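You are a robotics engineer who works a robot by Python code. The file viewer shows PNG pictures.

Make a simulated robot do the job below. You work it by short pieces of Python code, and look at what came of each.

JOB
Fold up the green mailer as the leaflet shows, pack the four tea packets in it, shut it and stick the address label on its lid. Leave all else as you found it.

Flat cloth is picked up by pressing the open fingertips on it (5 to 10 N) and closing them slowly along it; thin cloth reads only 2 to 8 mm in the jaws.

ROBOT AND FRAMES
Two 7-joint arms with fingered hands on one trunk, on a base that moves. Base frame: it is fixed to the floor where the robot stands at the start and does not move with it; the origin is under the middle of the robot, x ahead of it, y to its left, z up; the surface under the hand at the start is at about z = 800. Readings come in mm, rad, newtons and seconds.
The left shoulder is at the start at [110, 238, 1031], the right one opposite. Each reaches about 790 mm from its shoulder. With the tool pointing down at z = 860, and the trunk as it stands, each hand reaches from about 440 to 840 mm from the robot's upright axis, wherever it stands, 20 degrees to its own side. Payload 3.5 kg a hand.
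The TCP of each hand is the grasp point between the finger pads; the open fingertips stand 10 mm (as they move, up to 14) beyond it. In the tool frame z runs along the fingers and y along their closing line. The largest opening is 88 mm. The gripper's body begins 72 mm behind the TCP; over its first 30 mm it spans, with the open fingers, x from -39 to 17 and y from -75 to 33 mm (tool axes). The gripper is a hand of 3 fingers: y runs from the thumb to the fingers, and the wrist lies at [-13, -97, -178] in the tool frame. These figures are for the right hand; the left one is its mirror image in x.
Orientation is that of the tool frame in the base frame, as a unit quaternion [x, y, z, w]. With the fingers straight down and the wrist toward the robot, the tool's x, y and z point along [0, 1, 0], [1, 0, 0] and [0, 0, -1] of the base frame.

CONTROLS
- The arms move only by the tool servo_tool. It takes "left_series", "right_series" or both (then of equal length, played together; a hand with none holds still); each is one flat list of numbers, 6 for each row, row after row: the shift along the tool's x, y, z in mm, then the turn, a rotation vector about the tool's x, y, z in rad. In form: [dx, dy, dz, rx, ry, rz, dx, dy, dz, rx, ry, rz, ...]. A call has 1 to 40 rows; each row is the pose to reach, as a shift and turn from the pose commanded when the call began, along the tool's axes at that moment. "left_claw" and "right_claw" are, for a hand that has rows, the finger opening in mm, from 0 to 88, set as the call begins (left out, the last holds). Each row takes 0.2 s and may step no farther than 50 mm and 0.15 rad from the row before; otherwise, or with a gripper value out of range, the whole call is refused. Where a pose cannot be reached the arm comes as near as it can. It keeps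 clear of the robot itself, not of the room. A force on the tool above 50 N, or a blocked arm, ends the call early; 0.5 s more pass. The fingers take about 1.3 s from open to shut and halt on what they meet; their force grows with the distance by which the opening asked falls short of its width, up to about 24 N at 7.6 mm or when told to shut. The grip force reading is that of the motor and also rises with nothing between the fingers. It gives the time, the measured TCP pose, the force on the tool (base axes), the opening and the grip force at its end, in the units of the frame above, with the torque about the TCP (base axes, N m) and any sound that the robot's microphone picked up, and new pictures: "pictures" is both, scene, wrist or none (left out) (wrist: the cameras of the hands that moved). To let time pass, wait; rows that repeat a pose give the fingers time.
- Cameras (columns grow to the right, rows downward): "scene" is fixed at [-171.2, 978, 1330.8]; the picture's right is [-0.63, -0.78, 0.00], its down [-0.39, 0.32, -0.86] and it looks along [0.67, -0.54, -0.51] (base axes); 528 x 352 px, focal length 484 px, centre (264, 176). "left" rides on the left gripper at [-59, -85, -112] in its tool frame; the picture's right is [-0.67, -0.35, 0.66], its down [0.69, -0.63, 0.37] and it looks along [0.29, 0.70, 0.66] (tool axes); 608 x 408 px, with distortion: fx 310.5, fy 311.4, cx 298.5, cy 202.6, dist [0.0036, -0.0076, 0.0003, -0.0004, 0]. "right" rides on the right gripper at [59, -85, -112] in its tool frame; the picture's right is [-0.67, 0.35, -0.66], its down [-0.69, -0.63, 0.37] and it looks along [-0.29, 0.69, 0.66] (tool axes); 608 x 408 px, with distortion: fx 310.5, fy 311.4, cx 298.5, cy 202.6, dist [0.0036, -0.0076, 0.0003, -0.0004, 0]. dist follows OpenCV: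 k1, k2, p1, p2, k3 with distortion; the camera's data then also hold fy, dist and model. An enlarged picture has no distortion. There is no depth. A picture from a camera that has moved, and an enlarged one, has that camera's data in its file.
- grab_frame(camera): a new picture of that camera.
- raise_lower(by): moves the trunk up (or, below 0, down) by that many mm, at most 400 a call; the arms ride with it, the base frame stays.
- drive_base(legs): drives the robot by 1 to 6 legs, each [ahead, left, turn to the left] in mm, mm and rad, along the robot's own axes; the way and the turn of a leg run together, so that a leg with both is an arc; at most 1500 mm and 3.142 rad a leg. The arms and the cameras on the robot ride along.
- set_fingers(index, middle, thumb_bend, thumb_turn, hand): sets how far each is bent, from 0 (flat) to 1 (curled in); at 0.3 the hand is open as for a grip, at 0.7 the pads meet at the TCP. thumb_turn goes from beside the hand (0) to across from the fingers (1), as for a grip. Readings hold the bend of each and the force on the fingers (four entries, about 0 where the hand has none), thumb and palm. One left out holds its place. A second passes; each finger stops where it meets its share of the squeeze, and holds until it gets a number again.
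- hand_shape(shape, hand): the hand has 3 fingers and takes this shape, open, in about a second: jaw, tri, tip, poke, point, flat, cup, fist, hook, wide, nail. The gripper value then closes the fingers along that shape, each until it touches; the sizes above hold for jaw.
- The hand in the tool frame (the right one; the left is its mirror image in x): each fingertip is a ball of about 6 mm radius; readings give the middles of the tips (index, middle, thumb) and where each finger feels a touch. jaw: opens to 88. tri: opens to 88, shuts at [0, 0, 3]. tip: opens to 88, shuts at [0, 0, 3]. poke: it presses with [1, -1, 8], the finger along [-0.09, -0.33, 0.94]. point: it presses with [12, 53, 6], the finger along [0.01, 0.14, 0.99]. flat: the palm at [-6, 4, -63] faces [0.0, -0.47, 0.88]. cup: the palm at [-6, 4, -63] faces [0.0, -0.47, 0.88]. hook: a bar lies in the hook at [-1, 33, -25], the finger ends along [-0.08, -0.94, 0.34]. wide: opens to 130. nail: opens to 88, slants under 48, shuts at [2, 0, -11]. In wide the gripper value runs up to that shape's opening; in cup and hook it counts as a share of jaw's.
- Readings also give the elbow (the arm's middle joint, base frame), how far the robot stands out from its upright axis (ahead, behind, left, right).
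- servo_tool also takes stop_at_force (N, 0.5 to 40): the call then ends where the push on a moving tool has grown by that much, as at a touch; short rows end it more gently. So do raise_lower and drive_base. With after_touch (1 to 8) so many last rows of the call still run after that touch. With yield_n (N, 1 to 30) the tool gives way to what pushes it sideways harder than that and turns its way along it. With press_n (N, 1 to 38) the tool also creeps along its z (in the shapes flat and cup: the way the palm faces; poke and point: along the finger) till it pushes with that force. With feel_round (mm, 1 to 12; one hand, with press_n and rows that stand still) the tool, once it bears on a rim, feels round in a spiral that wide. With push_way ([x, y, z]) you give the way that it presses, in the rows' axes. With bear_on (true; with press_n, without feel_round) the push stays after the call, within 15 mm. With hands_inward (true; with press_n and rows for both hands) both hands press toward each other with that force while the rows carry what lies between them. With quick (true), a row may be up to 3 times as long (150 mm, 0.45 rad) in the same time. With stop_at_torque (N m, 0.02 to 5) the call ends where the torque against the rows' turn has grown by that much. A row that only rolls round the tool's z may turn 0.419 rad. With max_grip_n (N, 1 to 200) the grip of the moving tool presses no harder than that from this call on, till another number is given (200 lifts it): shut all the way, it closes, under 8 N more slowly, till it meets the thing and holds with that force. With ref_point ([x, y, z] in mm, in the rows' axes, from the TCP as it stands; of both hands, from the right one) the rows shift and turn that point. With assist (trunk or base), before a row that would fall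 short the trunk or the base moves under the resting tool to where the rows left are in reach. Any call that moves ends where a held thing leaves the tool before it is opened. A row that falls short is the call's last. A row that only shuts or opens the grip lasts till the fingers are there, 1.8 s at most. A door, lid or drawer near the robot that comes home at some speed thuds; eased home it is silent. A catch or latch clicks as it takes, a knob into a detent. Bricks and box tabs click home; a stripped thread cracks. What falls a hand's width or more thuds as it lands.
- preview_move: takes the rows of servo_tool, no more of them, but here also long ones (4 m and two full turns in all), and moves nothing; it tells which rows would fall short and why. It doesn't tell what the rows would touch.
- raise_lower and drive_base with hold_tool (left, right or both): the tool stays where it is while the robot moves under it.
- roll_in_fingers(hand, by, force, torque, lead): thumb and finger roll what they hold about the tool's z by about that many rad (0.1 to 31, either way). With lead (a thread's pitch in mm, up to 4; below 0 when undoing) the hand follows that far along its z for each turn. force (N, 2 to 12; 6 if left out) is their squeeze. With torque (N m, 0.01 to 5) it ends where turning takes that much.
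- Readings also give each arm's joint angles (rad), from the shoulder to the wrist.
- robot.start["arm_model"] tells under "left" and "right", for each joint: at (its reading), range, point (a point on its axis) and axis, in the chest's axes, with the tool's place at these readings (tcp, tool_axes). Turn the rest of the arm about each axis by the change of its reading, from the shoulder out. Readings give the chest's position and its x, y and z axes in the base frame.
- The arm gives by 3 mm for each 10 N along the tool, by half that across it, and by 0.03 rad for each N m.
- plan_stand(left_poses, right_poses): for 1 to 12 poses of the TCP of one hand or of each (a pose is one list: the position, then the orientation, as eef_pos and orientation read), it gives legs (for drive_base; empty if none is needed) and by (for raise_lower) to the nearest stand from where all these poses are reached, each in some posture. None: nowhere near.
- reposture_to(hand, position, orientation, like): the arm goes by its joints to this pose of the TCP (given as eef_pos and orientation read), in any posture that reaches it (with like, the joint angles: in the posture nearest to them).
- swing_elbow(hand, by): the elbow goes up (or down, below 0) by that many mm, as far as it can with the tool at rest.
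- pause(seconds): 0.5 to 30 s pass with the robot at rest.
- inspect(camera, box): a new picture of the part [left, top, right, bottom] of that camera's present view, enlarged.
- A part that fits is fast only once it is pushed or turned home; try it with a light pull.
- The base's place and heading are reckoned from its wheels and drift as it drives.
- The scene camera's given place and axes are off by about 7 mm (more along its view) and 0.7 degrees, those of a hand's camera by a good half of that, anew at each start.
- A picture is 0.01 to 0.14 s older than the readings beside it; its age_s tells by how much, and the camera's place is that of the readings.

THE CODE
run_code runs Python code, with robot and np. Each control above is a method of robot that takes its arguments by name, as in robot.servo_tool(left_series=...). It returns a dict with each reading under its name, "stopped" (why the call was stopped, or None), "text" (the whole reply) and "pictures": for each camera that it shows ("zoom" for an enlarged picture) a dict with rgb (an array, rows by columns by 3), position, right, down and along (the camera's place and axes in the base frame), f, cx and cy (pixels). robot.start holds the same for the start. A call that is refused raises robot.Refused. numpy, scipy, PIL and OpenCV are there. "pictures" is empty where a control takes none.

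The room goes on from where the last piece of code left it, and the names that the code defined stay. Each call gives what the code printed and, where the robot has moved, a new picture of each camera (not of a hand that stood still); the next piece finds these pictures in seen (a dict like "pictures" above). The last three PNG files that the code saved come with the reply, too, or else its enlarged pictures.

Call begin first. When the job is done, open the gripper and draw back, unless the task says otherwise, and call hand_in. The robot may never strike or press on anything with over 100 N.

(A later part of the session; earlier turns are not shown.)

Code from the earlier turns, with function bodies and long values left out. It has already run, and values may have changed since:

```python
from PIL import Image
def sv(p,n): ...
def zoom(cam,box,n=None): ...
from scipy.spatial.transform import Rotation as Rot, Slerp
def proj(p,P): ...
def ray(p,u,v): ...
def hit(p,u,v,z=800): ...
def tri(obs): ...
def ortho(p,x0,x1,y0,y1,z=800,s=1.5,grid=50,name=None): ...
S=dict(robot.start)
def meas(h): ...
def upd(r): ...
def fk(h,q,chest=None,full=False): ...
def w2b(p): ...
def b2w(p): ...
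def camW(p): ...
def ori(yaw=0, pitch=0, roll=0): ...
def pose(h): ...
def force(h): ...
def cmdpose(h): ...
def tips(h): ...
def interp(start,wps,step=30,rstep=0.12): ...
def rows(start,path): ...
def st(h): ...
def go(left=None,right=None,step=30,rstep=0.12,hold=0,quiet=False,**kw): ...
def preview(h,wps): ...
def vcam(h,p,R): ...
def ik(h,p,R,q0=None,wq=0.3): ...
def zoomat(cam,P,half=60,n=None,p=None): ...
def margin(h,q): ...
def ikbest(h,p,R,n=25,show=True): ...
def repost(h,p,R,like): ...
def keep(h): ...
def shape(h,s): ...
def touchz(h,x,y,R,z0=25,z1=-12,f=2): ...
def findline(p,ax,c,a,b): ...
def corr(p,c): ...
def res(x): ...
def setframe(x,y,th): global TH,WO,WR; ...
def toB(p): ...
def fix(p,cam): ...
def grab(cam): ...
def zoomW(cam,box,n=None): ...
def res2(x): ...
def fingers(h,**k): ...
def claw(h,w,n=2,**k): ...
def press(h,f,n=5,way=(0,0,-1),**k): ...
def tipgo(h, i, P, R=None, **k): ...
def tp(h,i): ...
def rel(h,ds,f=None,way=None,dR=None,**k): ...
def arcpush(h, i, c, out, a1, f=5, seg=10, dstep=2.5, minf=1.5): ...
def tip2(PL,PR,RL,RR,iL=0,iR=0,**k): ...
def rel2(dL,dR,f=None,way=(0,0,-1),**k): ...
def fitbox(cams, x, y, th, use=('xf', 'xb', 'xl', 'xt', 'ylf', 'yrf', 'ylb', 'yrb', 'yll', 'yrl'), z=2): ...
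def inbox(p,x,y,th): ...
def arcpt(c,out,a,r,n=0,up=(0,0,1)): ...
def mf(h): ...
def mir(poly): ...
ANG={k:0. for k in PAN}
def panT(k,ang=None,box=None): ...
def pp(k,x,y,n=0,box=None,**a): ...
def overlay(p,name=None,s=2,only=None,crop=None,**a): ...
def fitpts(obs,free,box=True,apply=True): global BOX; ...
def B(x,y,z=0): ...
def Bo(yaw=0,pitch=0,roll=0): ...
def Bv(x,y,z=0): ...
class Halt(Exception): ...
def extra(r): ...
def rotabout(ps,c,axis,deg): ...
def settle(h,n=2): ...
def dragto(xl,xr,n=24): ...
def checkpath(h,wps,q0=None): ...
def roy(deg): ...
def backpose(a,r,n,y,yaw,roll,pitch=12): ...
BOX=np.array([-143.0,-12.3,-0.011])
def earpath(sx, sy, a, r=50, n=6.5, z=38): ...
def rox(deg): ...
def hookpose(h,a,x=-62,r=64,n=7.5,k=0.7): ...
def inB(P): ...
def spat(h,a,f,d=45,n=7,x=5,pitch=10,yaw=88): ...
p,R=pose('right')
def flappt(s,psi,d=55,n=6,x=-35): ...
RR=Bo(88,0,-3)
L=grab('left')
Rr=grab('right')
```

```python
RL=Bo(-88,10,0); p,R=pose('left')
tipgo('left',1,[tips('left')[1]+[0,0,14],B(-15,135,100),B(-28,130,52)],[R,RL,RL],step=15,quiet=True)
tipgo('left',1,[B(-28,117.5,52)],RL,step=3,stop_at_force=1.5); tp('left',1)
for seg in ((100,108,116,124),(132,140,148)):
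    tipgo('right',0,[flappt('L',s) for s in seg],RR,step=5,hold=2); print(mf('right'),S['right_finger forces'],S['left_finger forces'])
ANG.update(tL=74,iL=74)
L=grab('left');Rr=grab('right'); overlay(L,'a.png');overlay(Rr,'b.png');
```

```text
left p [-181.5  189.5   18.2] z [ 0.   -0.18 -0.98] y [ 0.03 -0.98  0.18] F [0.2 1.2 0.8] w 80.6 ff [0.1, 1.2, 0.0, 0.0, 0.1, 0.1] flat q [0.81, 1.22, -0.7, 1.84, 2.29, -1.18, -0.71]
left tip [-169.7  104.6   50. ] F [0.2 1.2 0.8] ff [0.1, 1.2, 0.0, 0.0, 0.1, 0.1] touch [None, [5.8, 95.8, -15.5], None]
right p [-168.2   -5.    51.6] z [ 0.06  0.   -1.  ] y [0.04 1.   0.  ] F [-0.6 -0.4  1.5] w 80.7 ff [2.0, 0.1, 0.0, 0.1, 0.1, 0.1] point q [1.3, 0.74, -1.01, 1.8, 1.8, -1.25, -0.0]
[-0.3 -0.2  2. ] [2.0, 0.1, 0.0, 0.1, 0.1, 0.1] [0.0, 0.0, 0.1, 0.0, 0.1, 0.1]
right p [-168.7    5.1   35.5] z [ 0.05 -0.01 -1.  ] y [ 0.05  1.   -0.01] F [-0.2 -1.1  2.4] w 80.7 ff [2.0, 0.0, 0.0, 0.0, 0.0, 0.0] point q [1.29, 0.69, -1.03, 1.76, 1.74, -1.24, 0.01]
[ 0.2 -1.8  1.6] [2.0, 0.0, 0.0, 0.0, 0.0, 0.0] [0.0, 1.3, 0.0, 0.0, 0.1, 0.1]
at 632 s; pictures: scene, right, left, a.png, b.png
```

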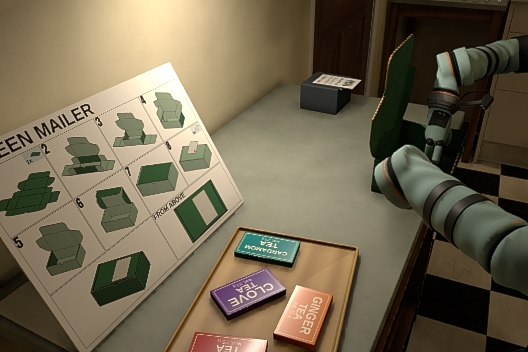

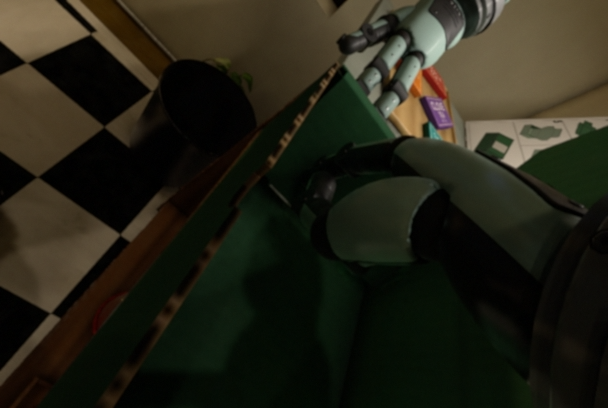

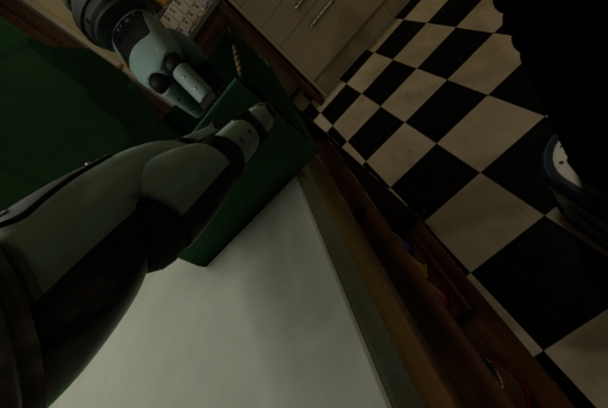

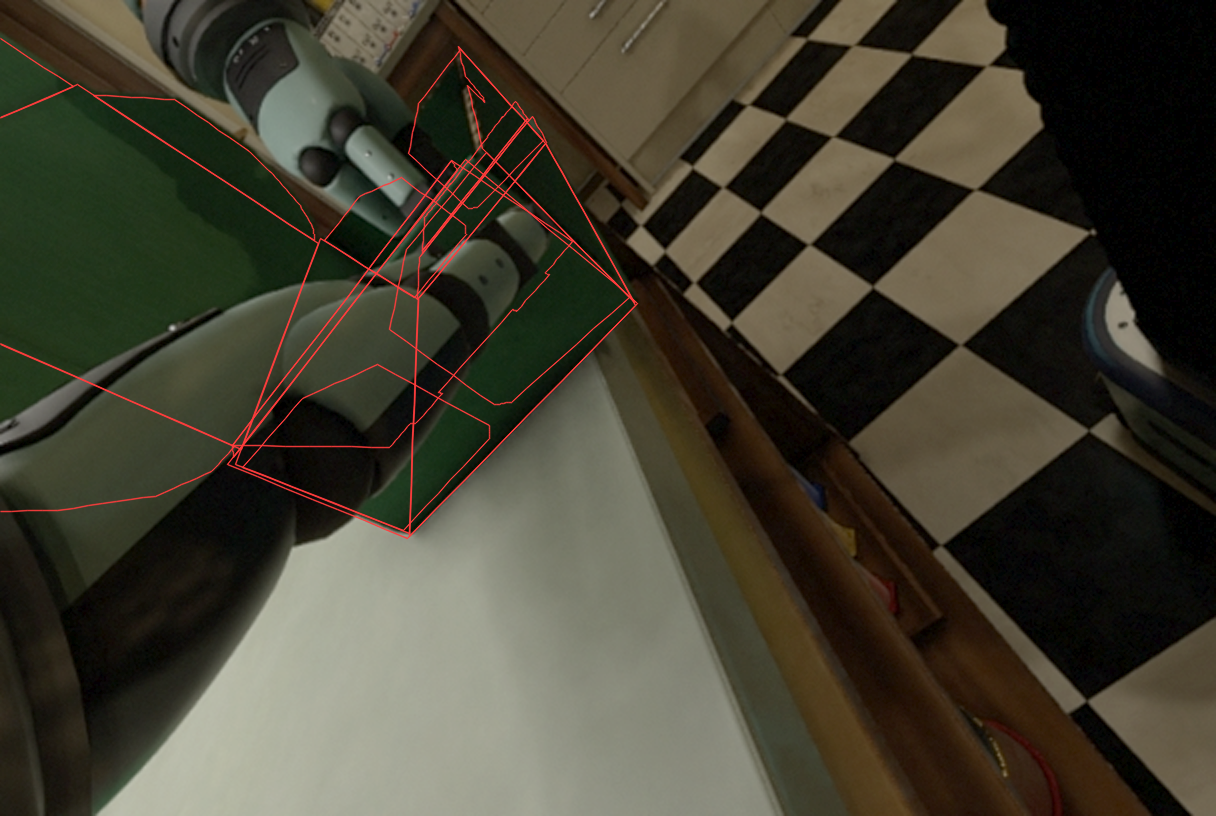

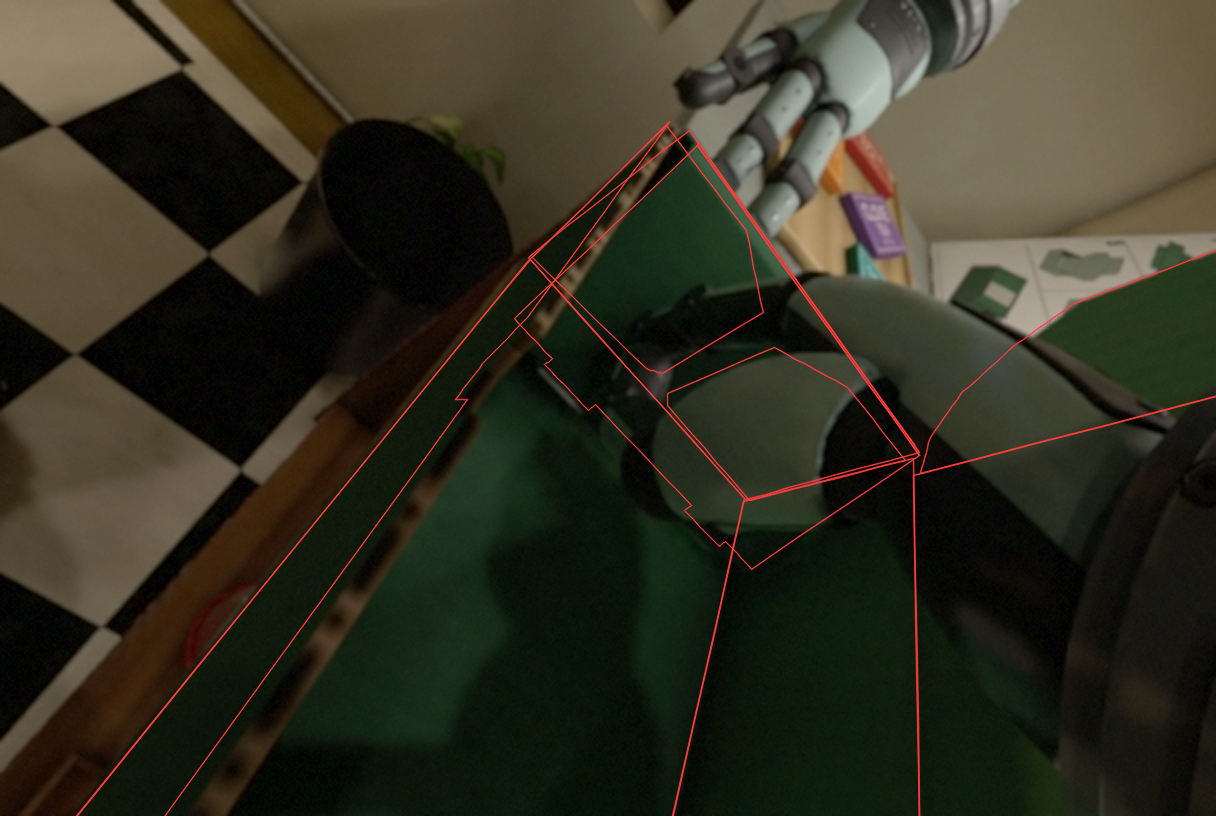

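```python
RR=Bo(88,5,-3)
for s in (156,163,169,174,178,181):
    r=tipgo('right',0,[flappt('L',s)],RR,step=2.5,hold=2,quiet=True); print(s,np.round(inB(tips('right')[0]),1),mf('right'),S['right_finger forces'][0],S['left_finger forces'][:2])
    if np.linalg.norm(mf('right'))>10: break
ANG.update(tL=90,iL=90)
Rr=grab('right'); overlay(Rr,'a.png'); zoomat('right',B(-36,106,5),60,'b.png');overlay(grab('left'),'c.png');
```

```text
156 [-34.9  79.5  30.5] [ 0.5 -4.   1.5] 4.4 [0.0, 3.4]
163 [-35.   82.8  28.8] [-0.4 -7.9  4.8] 8.7 [0.1, 6.2]
169 [-35.6  81.9  26.7] [ -1.  -13.7  10.1] 16.2 [0.0, 12.1]
at 637 s; pictures: scene, right, a.png, b.png, c.png
```

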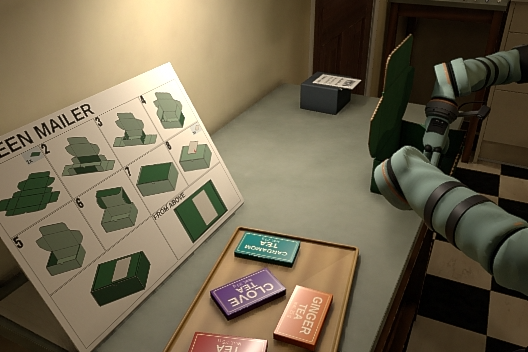

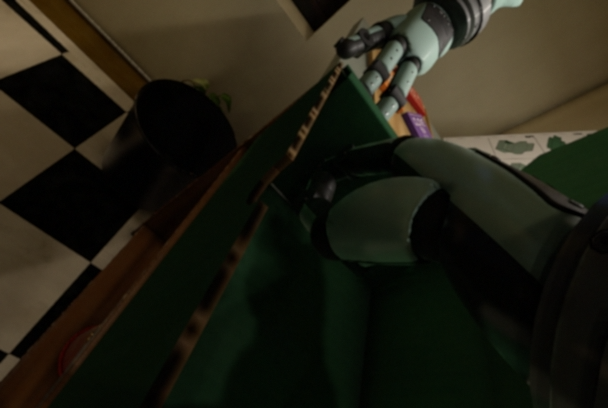

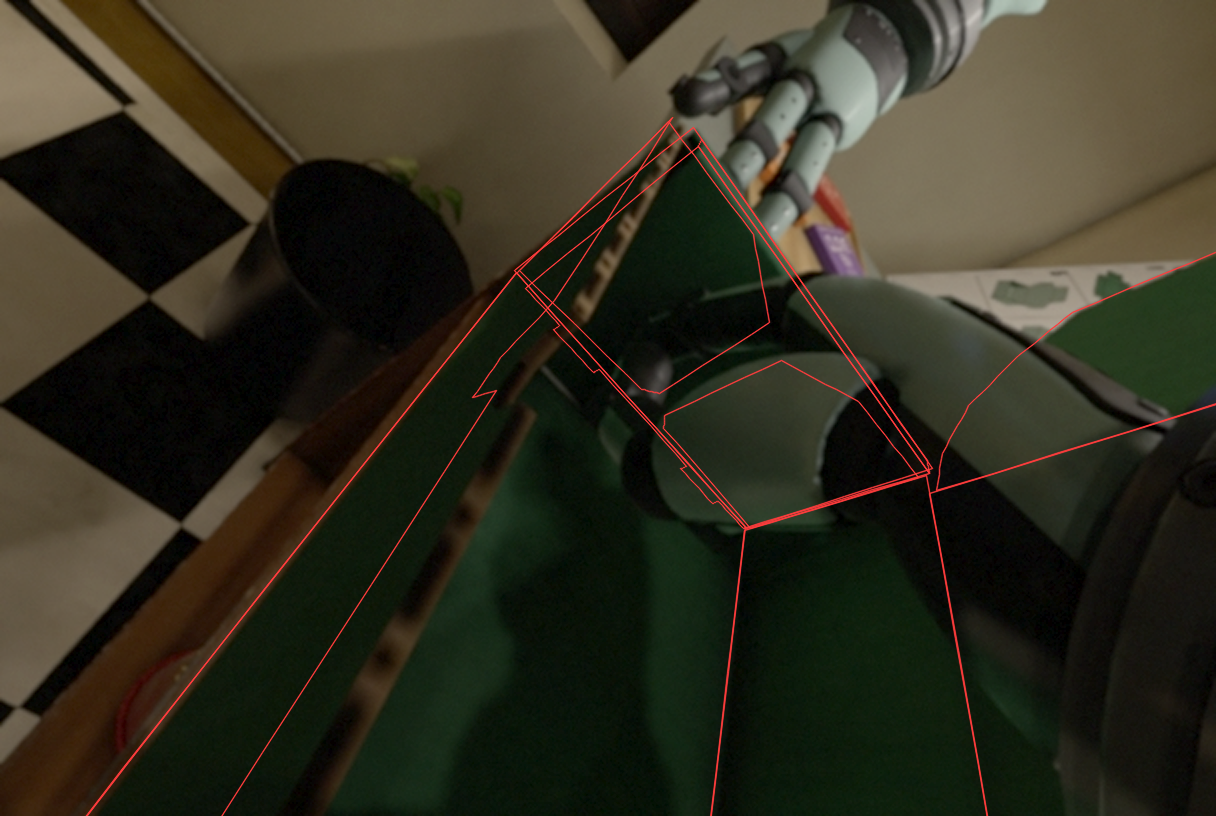

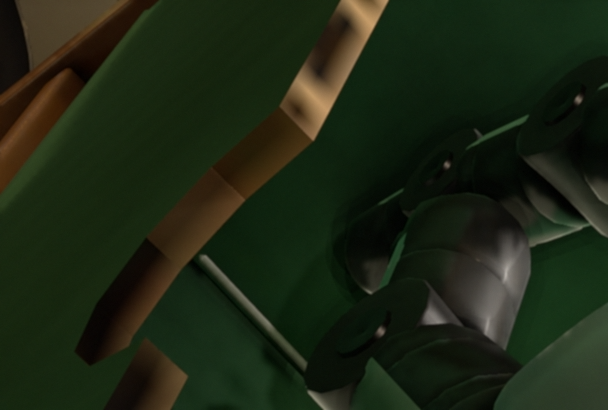

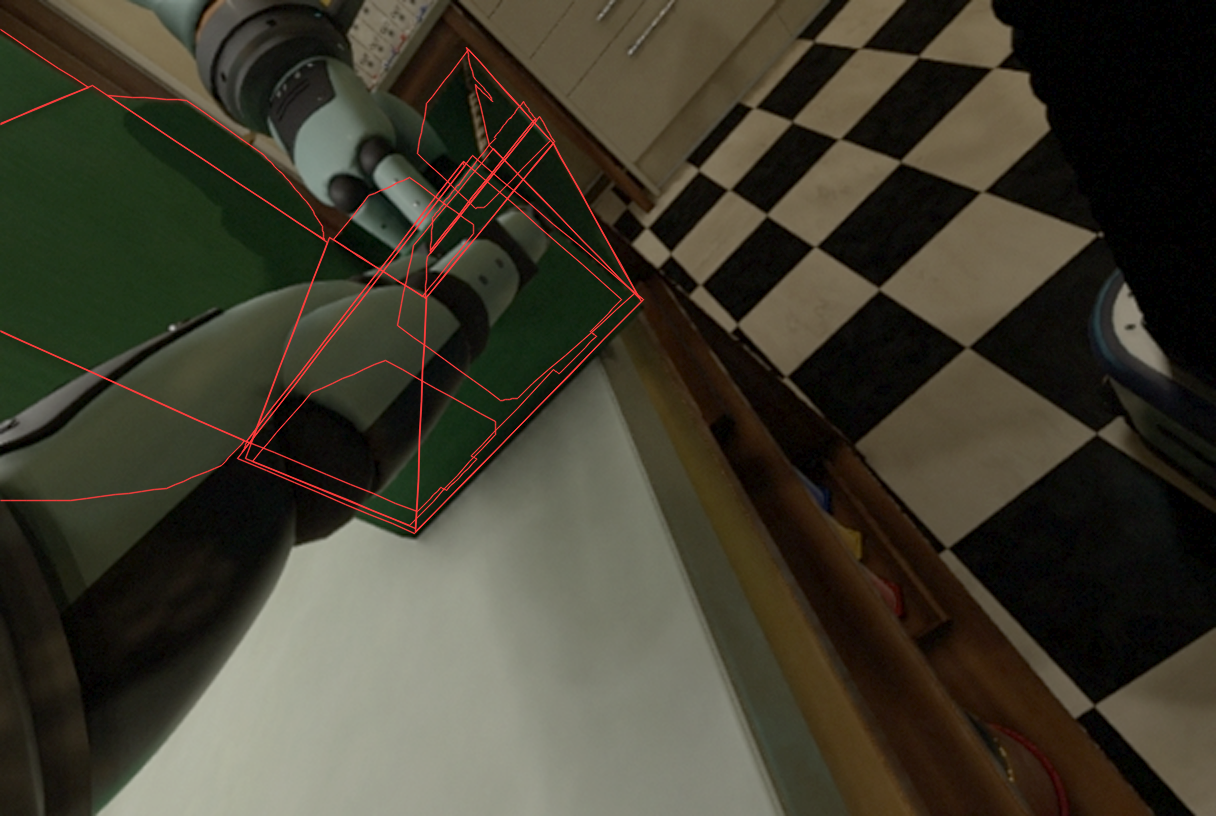

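```python
def bright(n,g=0.55):
    im=np.array(Image.open(n)).astype(float)/255; im=im/np.percentile(im,97); Image.fromarray((255*np.clip(im,0,1)**g).astype(np.uint8)).save(n)
zoomat('right',B(-62,108,74),50,'a.png'); bright('a.png')
zoomat('left',B(-66,110,74),50,'b.png'); bright('b.png')
def nudge(h,d,n=2,hold=2,**k):
    R=pose(h)[1]; d=Bv(*d); se=[]
    for i in list(range(1,n+1))+[n]*hold: se+=list(R.T@d*i/n)+[0,0,0]
    r=upd(robot.servo_tool(**{h+'_series':[float(x) for x in se]},**k)); extra(r)
    print(h,'tips',np.round(inB(tips(h)),1).tolist(),'F',np.round(force(h),1),S[h+'_finger forces'],'| other',S[('left' if h=='right' else 'right')+'_finger forces'][:2]); return r
nudge('right',[0,0,2]); nudge('right',[0,1,1.5]); nudge('right',[0,1,1]);
```

```text
right tips [[-34.8, 82.0, 26.0], [-19.3, 21.8, 72.5], [-39.3, 57.1, 47.9]] F [ -0.  -16.    5.8] [17.7, 0.0, 0.0, 0.0, 0.0, 0.0] | other [0.0, 15.0]
right tips [[-34.1, 87.9, 28.8], [-19.3, 24.3, 72.1], [-39.3, 59.4, 47.2]] F [  0.7 -10.5   1.4] [10.1, 0.0, 0.0, 0.0, 0.0, 0.0] | other [0.1, 10.7]
right tips [[-34.6, 89.0, 29.3], [-19.2, 26.0, 74.2], [-39.2, 61.2, 49.3]] F [  0.4 -10.4   2.8] [11.4, 0.0, 0.0, 0.0, 0.1, 0.0] | other [0.0, 10.2]
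at 641 s; pictures: scene, right, a.png, b.png
```

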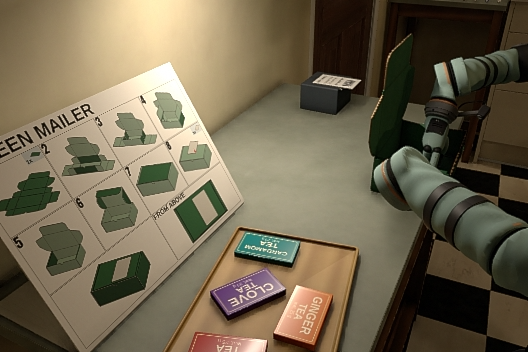

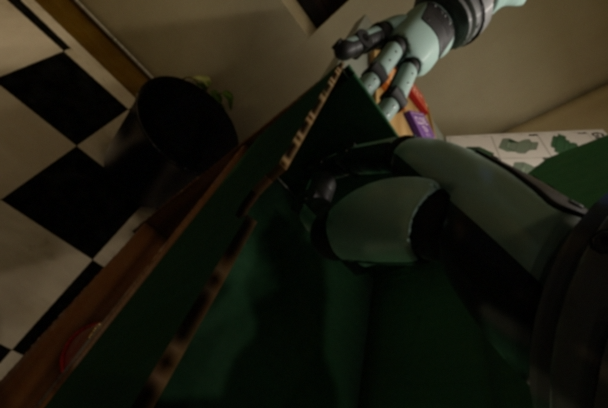

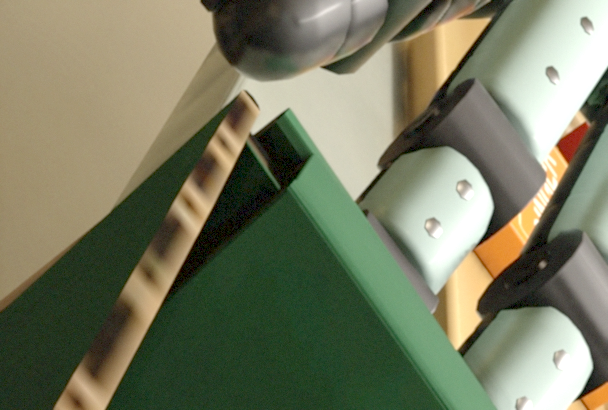

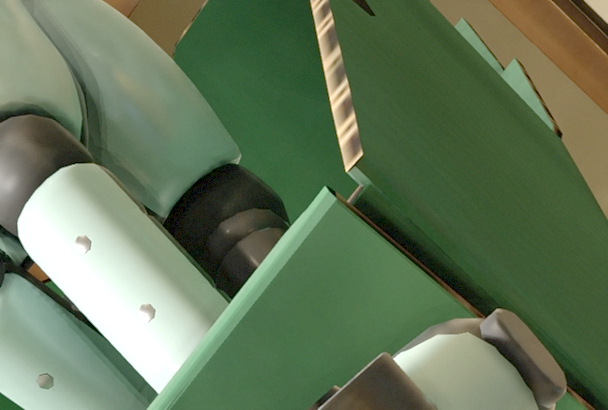

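```python
for i in range(8):
    r=nudge('right',[0,2,0.3])
    F=force('right')
    if 'click' in r['text'] or np.linalg.norm(F)>20: break
Rr=grab('right'); zoomat('right',B(-36,106,5),60,'a.png'); bright('a.png'); overlay(grab('left'),'b.png');
```

```text
right tips [[-34.9, 88.7, 27.7], [-19.4, 27.2, 74.7], [-39.4, 62.3, 49.8]] F [  0.  -11.7   1.4] [11.5, 0.1, 0.0, 0.0, 0.0, 0.1] | other [0.1, 12.4]
right tips [[-35.1, 92.2, 29.9], [-19.3, 28.5, 72.9], [-39.2, 63.7, 48.0]] F [  1.  -11.6  -0.5] [11.0, 0.1, 0.1, 0.1, 0.0, 0.0] | other [0.0, 10.5]
right tips [[-35.2, 97.1, 27.6], [-19.3, 32.9, 72.7], [-39.3, 68.0, 47.8]] F [ 0.4 -8.7  0.2] [9.6, 0.1, 0.0, 0.0, 0.0, 0.0] | other [0.1, 10.2]
right tips [[-35.7, 97.0, 29.8], [-19.6, 33.2, 75.3], [-39.6, 68.4, 50.4]] F [ 0.1 -9.9  0.1] [9.9, 0.1, 0.1, 0.0, 0.0, 0.0] | other [0.1, 10.0]
right tips [[-34.1, 97.7, 28.2], [-19.3, 36.3, 73.4], [-39.3, 71.5, 48.5]] F [  0.  -10.7  -0.5] [10.5, 0.0, 0.1, 0.0, 0.0, 0.0] | other [0.0, 10.1]
right tips [[-35.6, 99.0, 28.6], [-19.3, 36.9, 74.4], [-39.5, 71.9, 49.4]] F [ -0.6 -10.5   0. ] [11.1, 0.0, 0.0, 0.1, 0.0, 0.0] | other [0.0, 11.3]
right tips [[-34.4, 99.7, 24.8], [-18.9, 39.1, 73.8], [-39.0, 73.9, 48.6]] F [  0.7 -14.7  -1.4] [13.7, 0.1, 0.1, 0.0, 0.1, 0.1] | other [0.1, 14.4]
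right tips [[-35.4, 99.6, 30.7], [-19.3, 39.2, 73.8], [-39.3, 74.3, 48.8]] F [  0.4 -19.   -3.1] [17.9, 0.1, 0.0, 0.0, 0.1, 0.0] | other [0.1, 18.1]
at 651 s; pictures: scene, right, a.png, b.png
```

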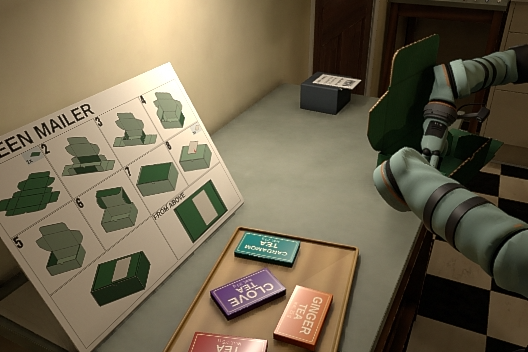

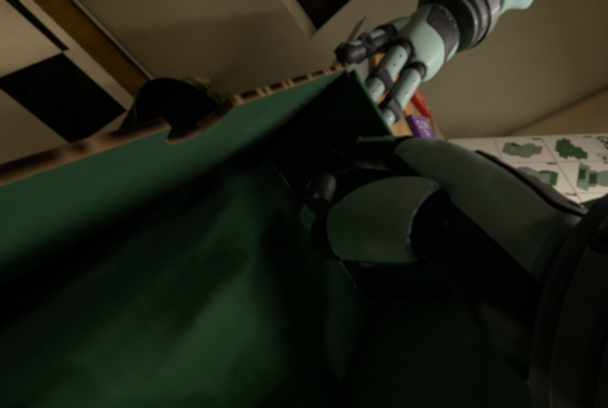

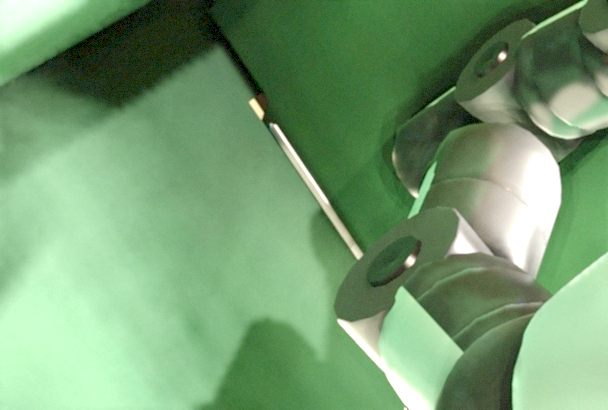

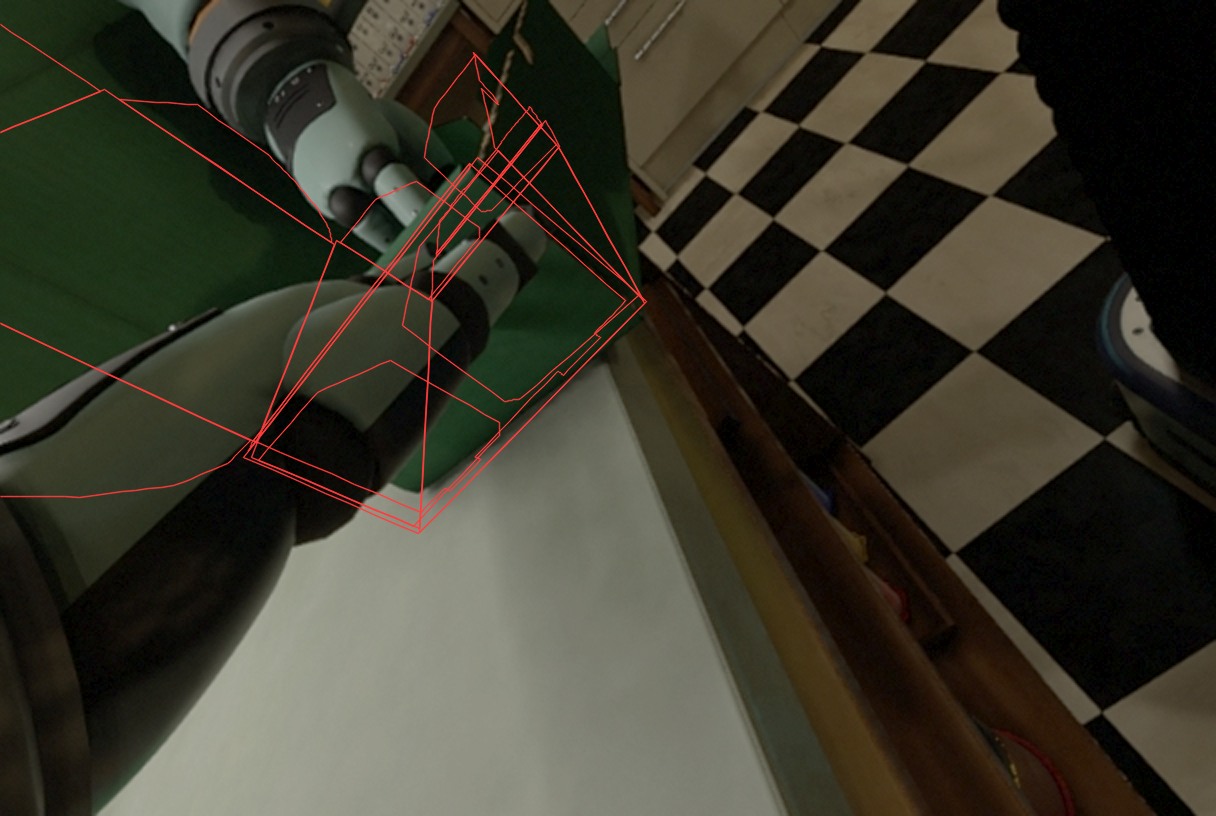

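```python
L=grab('left');Rr=grab('right');Sc=grab('scene')
BOX0=BOX.copy()
piv=B(-31,108,0); 
def rotbox(deg,piv,base=None):
    base=BOX if base is None else base
    R=Rot.from_euler('z',deg,degrees=True).as_matrix(); c=piv+R@(np.array([base[0],base[1],0])-piv); return np.array([c[0],c[1],base[2]+np.radians(deg)])
BOX=rotbox(-17,piv); print(BOX); ANG['front']=89
overlay(L,'a.png');overlay(Rr,'b.png'); zoom('scene',[340,20,520,220],'c.png'); bright('c.png',0.7)
print(r['text'])
```

```text
[-175.97649223  -16.2819433    -0.30770597]
t: 650.7
left_eef_pos: [198.1, 321.0, 819.4]
left_orientation: [0.972, 0.215, 0.021, 0.095]
left_wrist_force: [-7.3, 17.1, 2.4]
left_mean force: [-6.54, 14.36, 1.86]
left_wrist_torque: [-0.8, -0.39, 0.12]
left_gripper_width: 80.6
left_finger_force: 0.0
left_shape: flat
left_bend: [0.0, 0.0, 0.32, 0.0]
left_finger forces: [0.1, 18.1, 0.1, 0.0, 0.0, 0.0]
left_fingertips: [[-9.9, 80.7, -21.1], [9.8, 88.9, -15.2], [-33.4, 47.1, -38.6]]
left_touch: [-, [5.0, 95.4, -15.7], -]
left_joint angles: [0.794, 1.222, -0.688, 1.831, 2.314, -1.176, -0.74]
left_elbow: [-127.1, 501.3, 1004.2]
right_eef_pos: [271.3, 183.7, 824.9]
right_orientation: [-0.178, 0.983, 0.043, 0.021]
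right_wrist_force: [7.8, -17.3, -3.1]
right_mean force: [6.86, -14.96, -1.73]
right_wrist_torque: [0.15, 0.07, 0.15]
right_gripper_width: 80.6
right_finger_force: 0.0
right_shape: point
right_bend: [0.33, 1.0, 0.98, 0.88]
right_finger forces: [17.9, 0.1, 0.0, 0.0, 0.1, 0.0]
right_fingertips: [[11.9, 50.4, -2.6], [-8.7, -6.0, -49.1], [13.9, 26.4, -22.8]]
right_touch: [[13.2, 56.8, -15.3], -, -]
right_joint angles: [1.251, 0.609, -1.019, 1.71, 1.681, -1.154, -0.044]
right_elbow: [302.2, -208.4, 972.6]
right joints allow a turn about the tool's z of: [1.92, -4.014]
trunk travel left (down, up): [-168.0, 287.0]
robot x, y, heading: [-156.1, -42.3, 0.387]
stands out: [532.0, 252.0, 566.0, 389.0]
chest position: [-119.2, -26.0, 1087.0]
chest axes: [[0.9044, 0.3665, -0.2184], [-0.3758, 0.9267, -0.0009], [0.202, 0.0829, 0.9759]]
at 651 s; pictures: a.png, b.png, c.png
```

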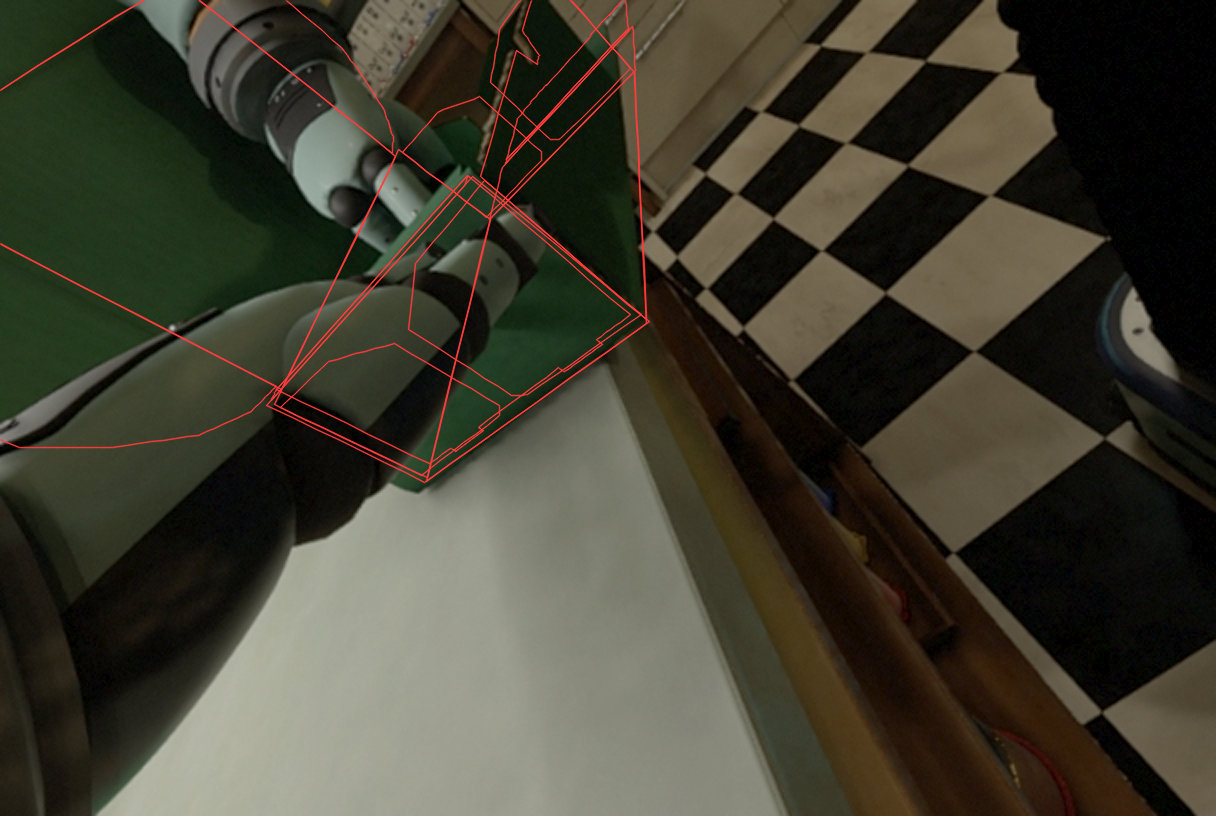

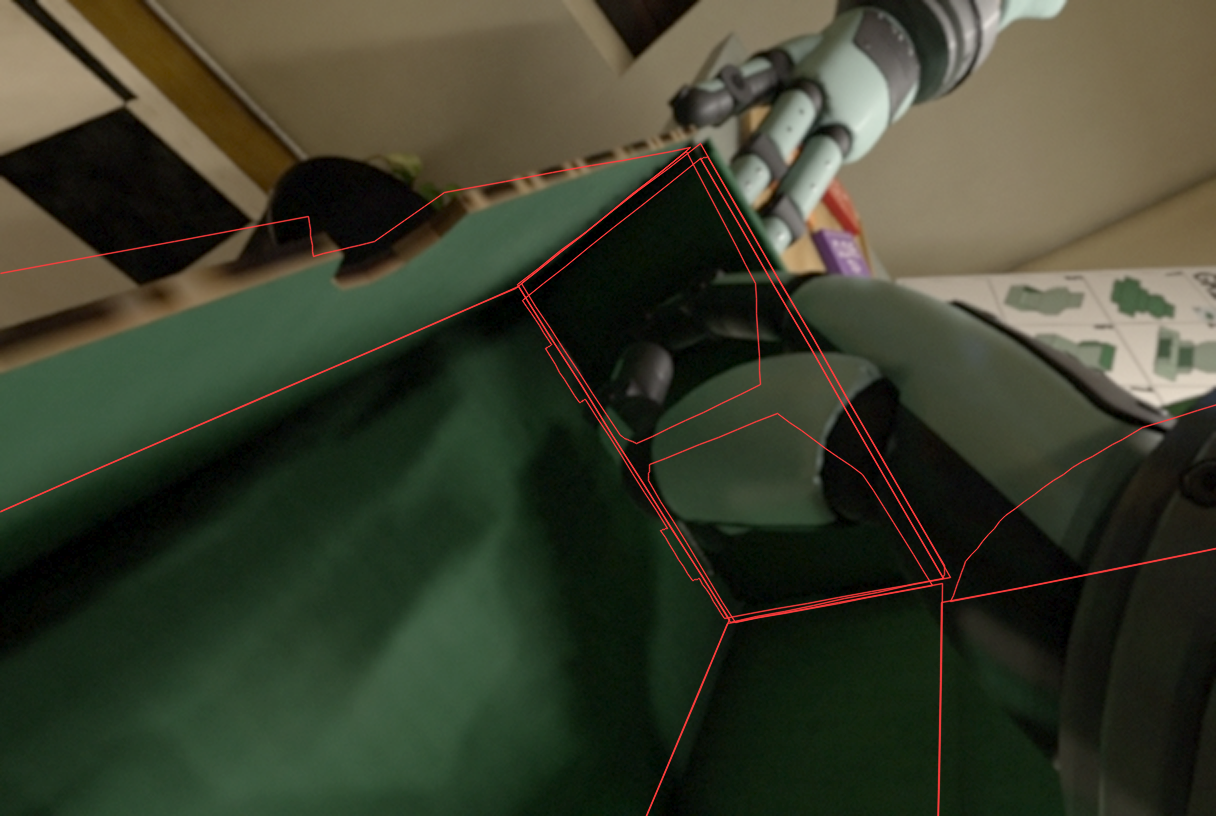

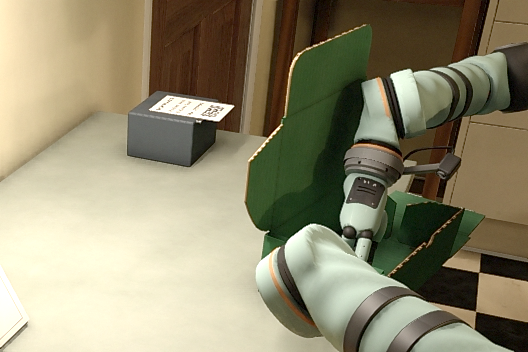

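```python
BOX=BOX0.copy()
nudge('right',[3,-2,0],n=3); nudge('right',[3,-1,0],n=3); nudge('right',[2,0,0],n=3)
print(inB(tips('left')))
L=grab('left');Rr=grab('right'); overlay(L,'a.png');overlay(Rr,'b.png');
```

```text
right tips [[-32.8, 99.8, 29.4], [-16.5, 38.5, 75.9], [-36.6, 73.5, 50.9]] F [ -2.3 -15.   -0.2] [15.2, 0.1, 0.1, 0.1, 0.0, 0.0] | other [0.1, 15.8]
right tips [[-31.2, 100.0, 28.6], [-14.5, 37.6, 75.1], [-35.0, 72.3, 50.0]] F [ -5.1 -16.4   0.2] [17.2, 0.0, 0.0, 0.0, 0.0, 0.0] | other [0.1, 16.4]
  > heard: click, click, click, click
right tips [[-29.3, 100.9, 30.2], [-13.3, 39.2, 74.1], [-33.8, 74.0, 49.2]] F [ -6.8 -11.8   0.6] [14.6, 0.0, 0.0, 0.0, 0.0, 0.0] | other [0.0, 15.1]
[[-42.75529499 129.64644169  55.9980338 ]
 [-22.60368774 123.21857372  57.23708118]
 [-68.41181669 164.4019549   67.00971832]]
at 656 s; pictures: scene, right, a.png, b.png
```

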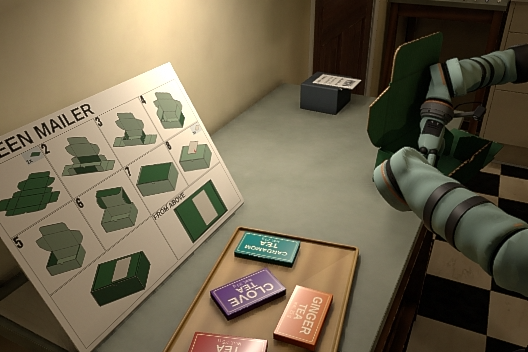

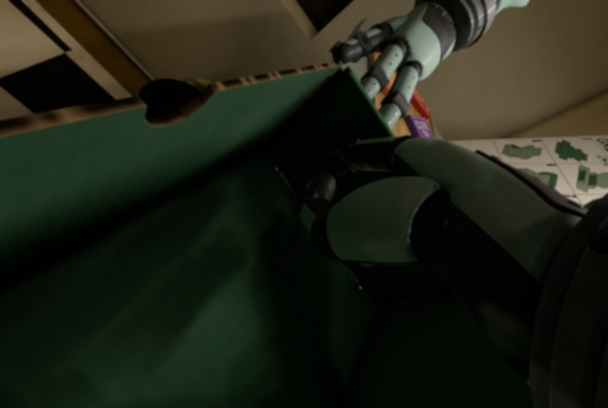

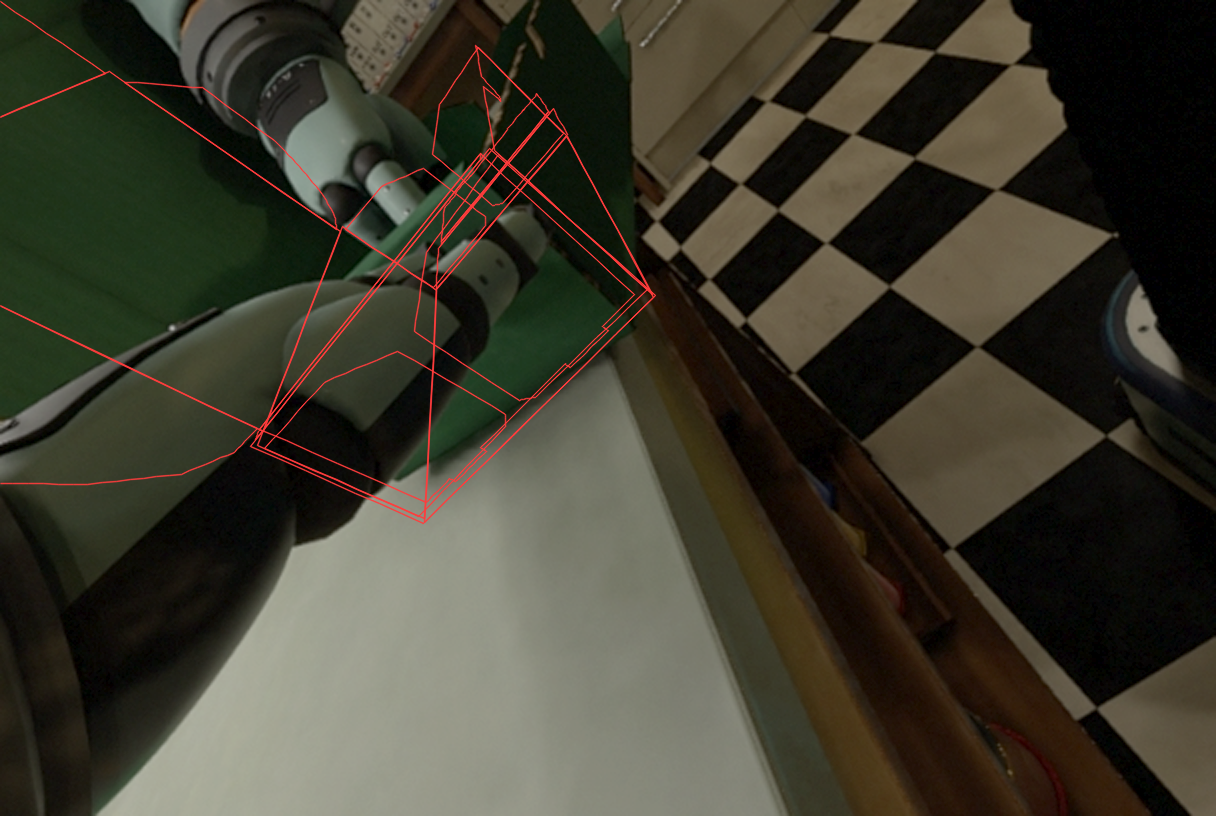

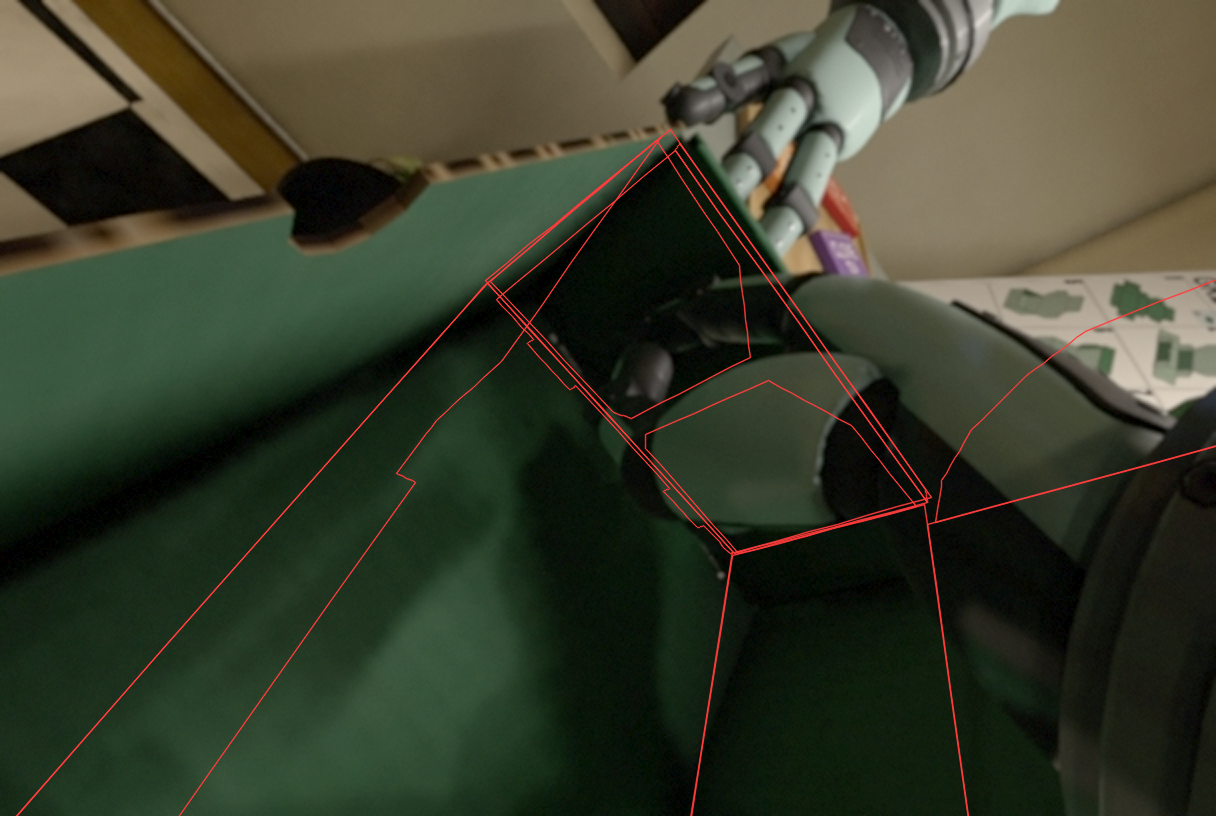

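```python
nudge('right',[0,-2.5,0],n=2)
def nudge2(dl,dr,n=10,**k):
    a={}
    for h,d in(('left',dl),('right',dr)):
        R=pose(h)[1]; se=[]
        for i in list(range(1,n+1))+[n]: se+=list(R.T@np.array(d,float)*i/n)+[0,0,0]
        a[h+'_series']=[float(x) for x in se]
    r=upd(robot.servo_tool(**a,**k)); extra(r); print(np.round(force('left'),1),S['left_finger forces'],np.round(force('right'),1),S['right_finger forces']); return r
nudge2([35,0,-2],[35,0,-2],n=10)
if S['right_finger forces'][0]>3: nudge2([35,0,0],[35,0,0],n=10)
zoom('scene',[320,20,500,220],'c.png'); bright('c.png',0.7)
```

```text
right tips [[-30.7, 98.0, 28.2], [-13.9, 36.4, 74.8], [-34.4, 71.1, 49.8]] F [ -7.4 -12.4  -0.4] [13.8, 0.1, 0.0, 0.0, 0.1, 0.0] | other [0.0, 14.0]
[ 7.3 11.3  1.6] [0.0, 13.2, 0.0, 0.1, 0.0, 0.0] [ -7.7 -10.6   0.1] [12.8, 0.0, 0.1, 0.0, 0.0, 0.1]
[ 7.  10.7  0.3] [0.4, 11.7, 0.1, 0.0, 0.0, 0.1] [-6.1 -9.7  0.3] [11.4, 0.0, 0.1, 0.0, 0.0, 0.0]
at 662 s; pictures: scene, right, left, c.png
```

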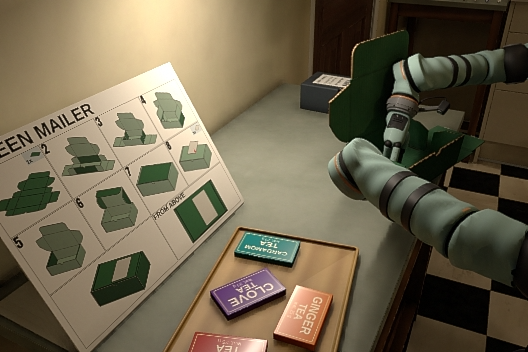

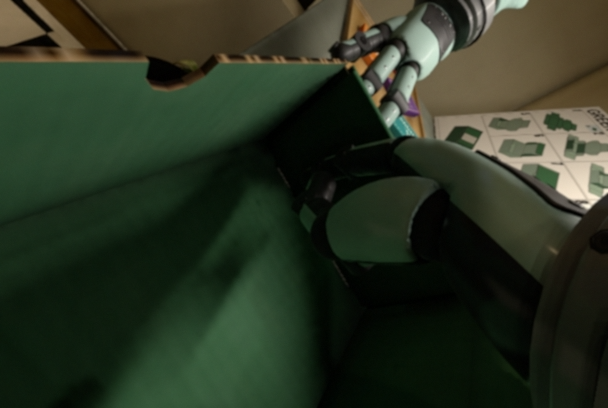

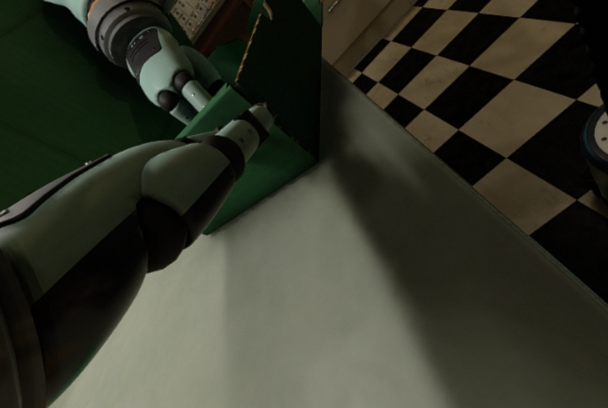

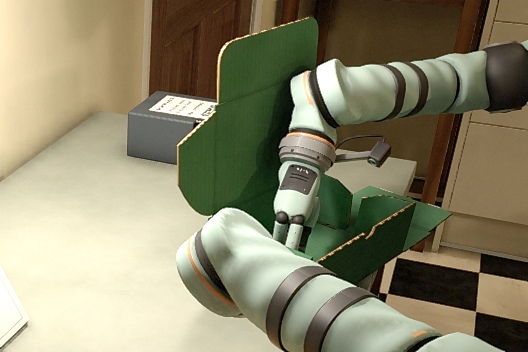

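```python
nudge2([2.5,5,0],[-2,-4,0],n=6)
nudge2([6,14,0],[-4,-4,0],n=5)
p,R=pose('right'); pl,Rl=pose('left')
go(right=[(p+[-4,-2,40],R),(p+[-14,-5,90],ori(70,0,-5)),([-170,-190,170],ori(45,0,0))],left=[(pl+[0,30,30],Rl),(pl+[0,40,100],ori(-70,0,0)),([-90,235,160],ori(-62,0,0))],step=15)
shape('left','point')
BOX=np.array([-122,3,np.radians(-25)])
L=grab('left');Rr=grab('right'); overlay(L,'a.png');overlay(Rr,'b.png');
```

```text
[3.6 6.1 1.6] [0.0, 6.8, 0.0, 0.1, 0.0, 0.0] [-3.7 -6.1 -0.9] [6.5, 0.0, 0.0, 0.1, 0.0, 0.0]
  > heard: click, click, click, click
[ 0.7  0.8 -0.1] [0.0, 0.0, 0.1, 0.1, 0.1, 0.0] [ 0.7 -0.2  0.3] [0.0, 0.0, 0.0, 0.0, 0.1, 0.0]
left p [-91.  234.3 159.7] z [ 0.  0. -1.] y [ 0.47 -0.88 -0.  ] F [-0.4  0.5  0.5] w 80.6 ff [0.0, 0.0, 0.0, 0.1, 0.1, 0.0] flat q [1.26, 1.34, -0.81, 1.7, 2.24, -1.35, -0.09]
right p [-170.8 -192.1  170.2] z [-0. -0. -1.] y [ 0.71  0.7  -0.  ] F [-0.   1.   0.7] w 80.4 ff [0.2, 0.1, 0.0, 0.0, 0.1, 0.0] point q [1.33, 1.44, -0.86, 2.16, 1.89, -1.23, 0.64]
left point [[-11.7, 55.9, -2.0], [7.8, -5.7, -43.8], [-16.0, 28.9, -23.6]] [0.26, 0.97, 0.96, 0.57]
at 672 s; pictures: scene, right, left, a.png, b.png
```

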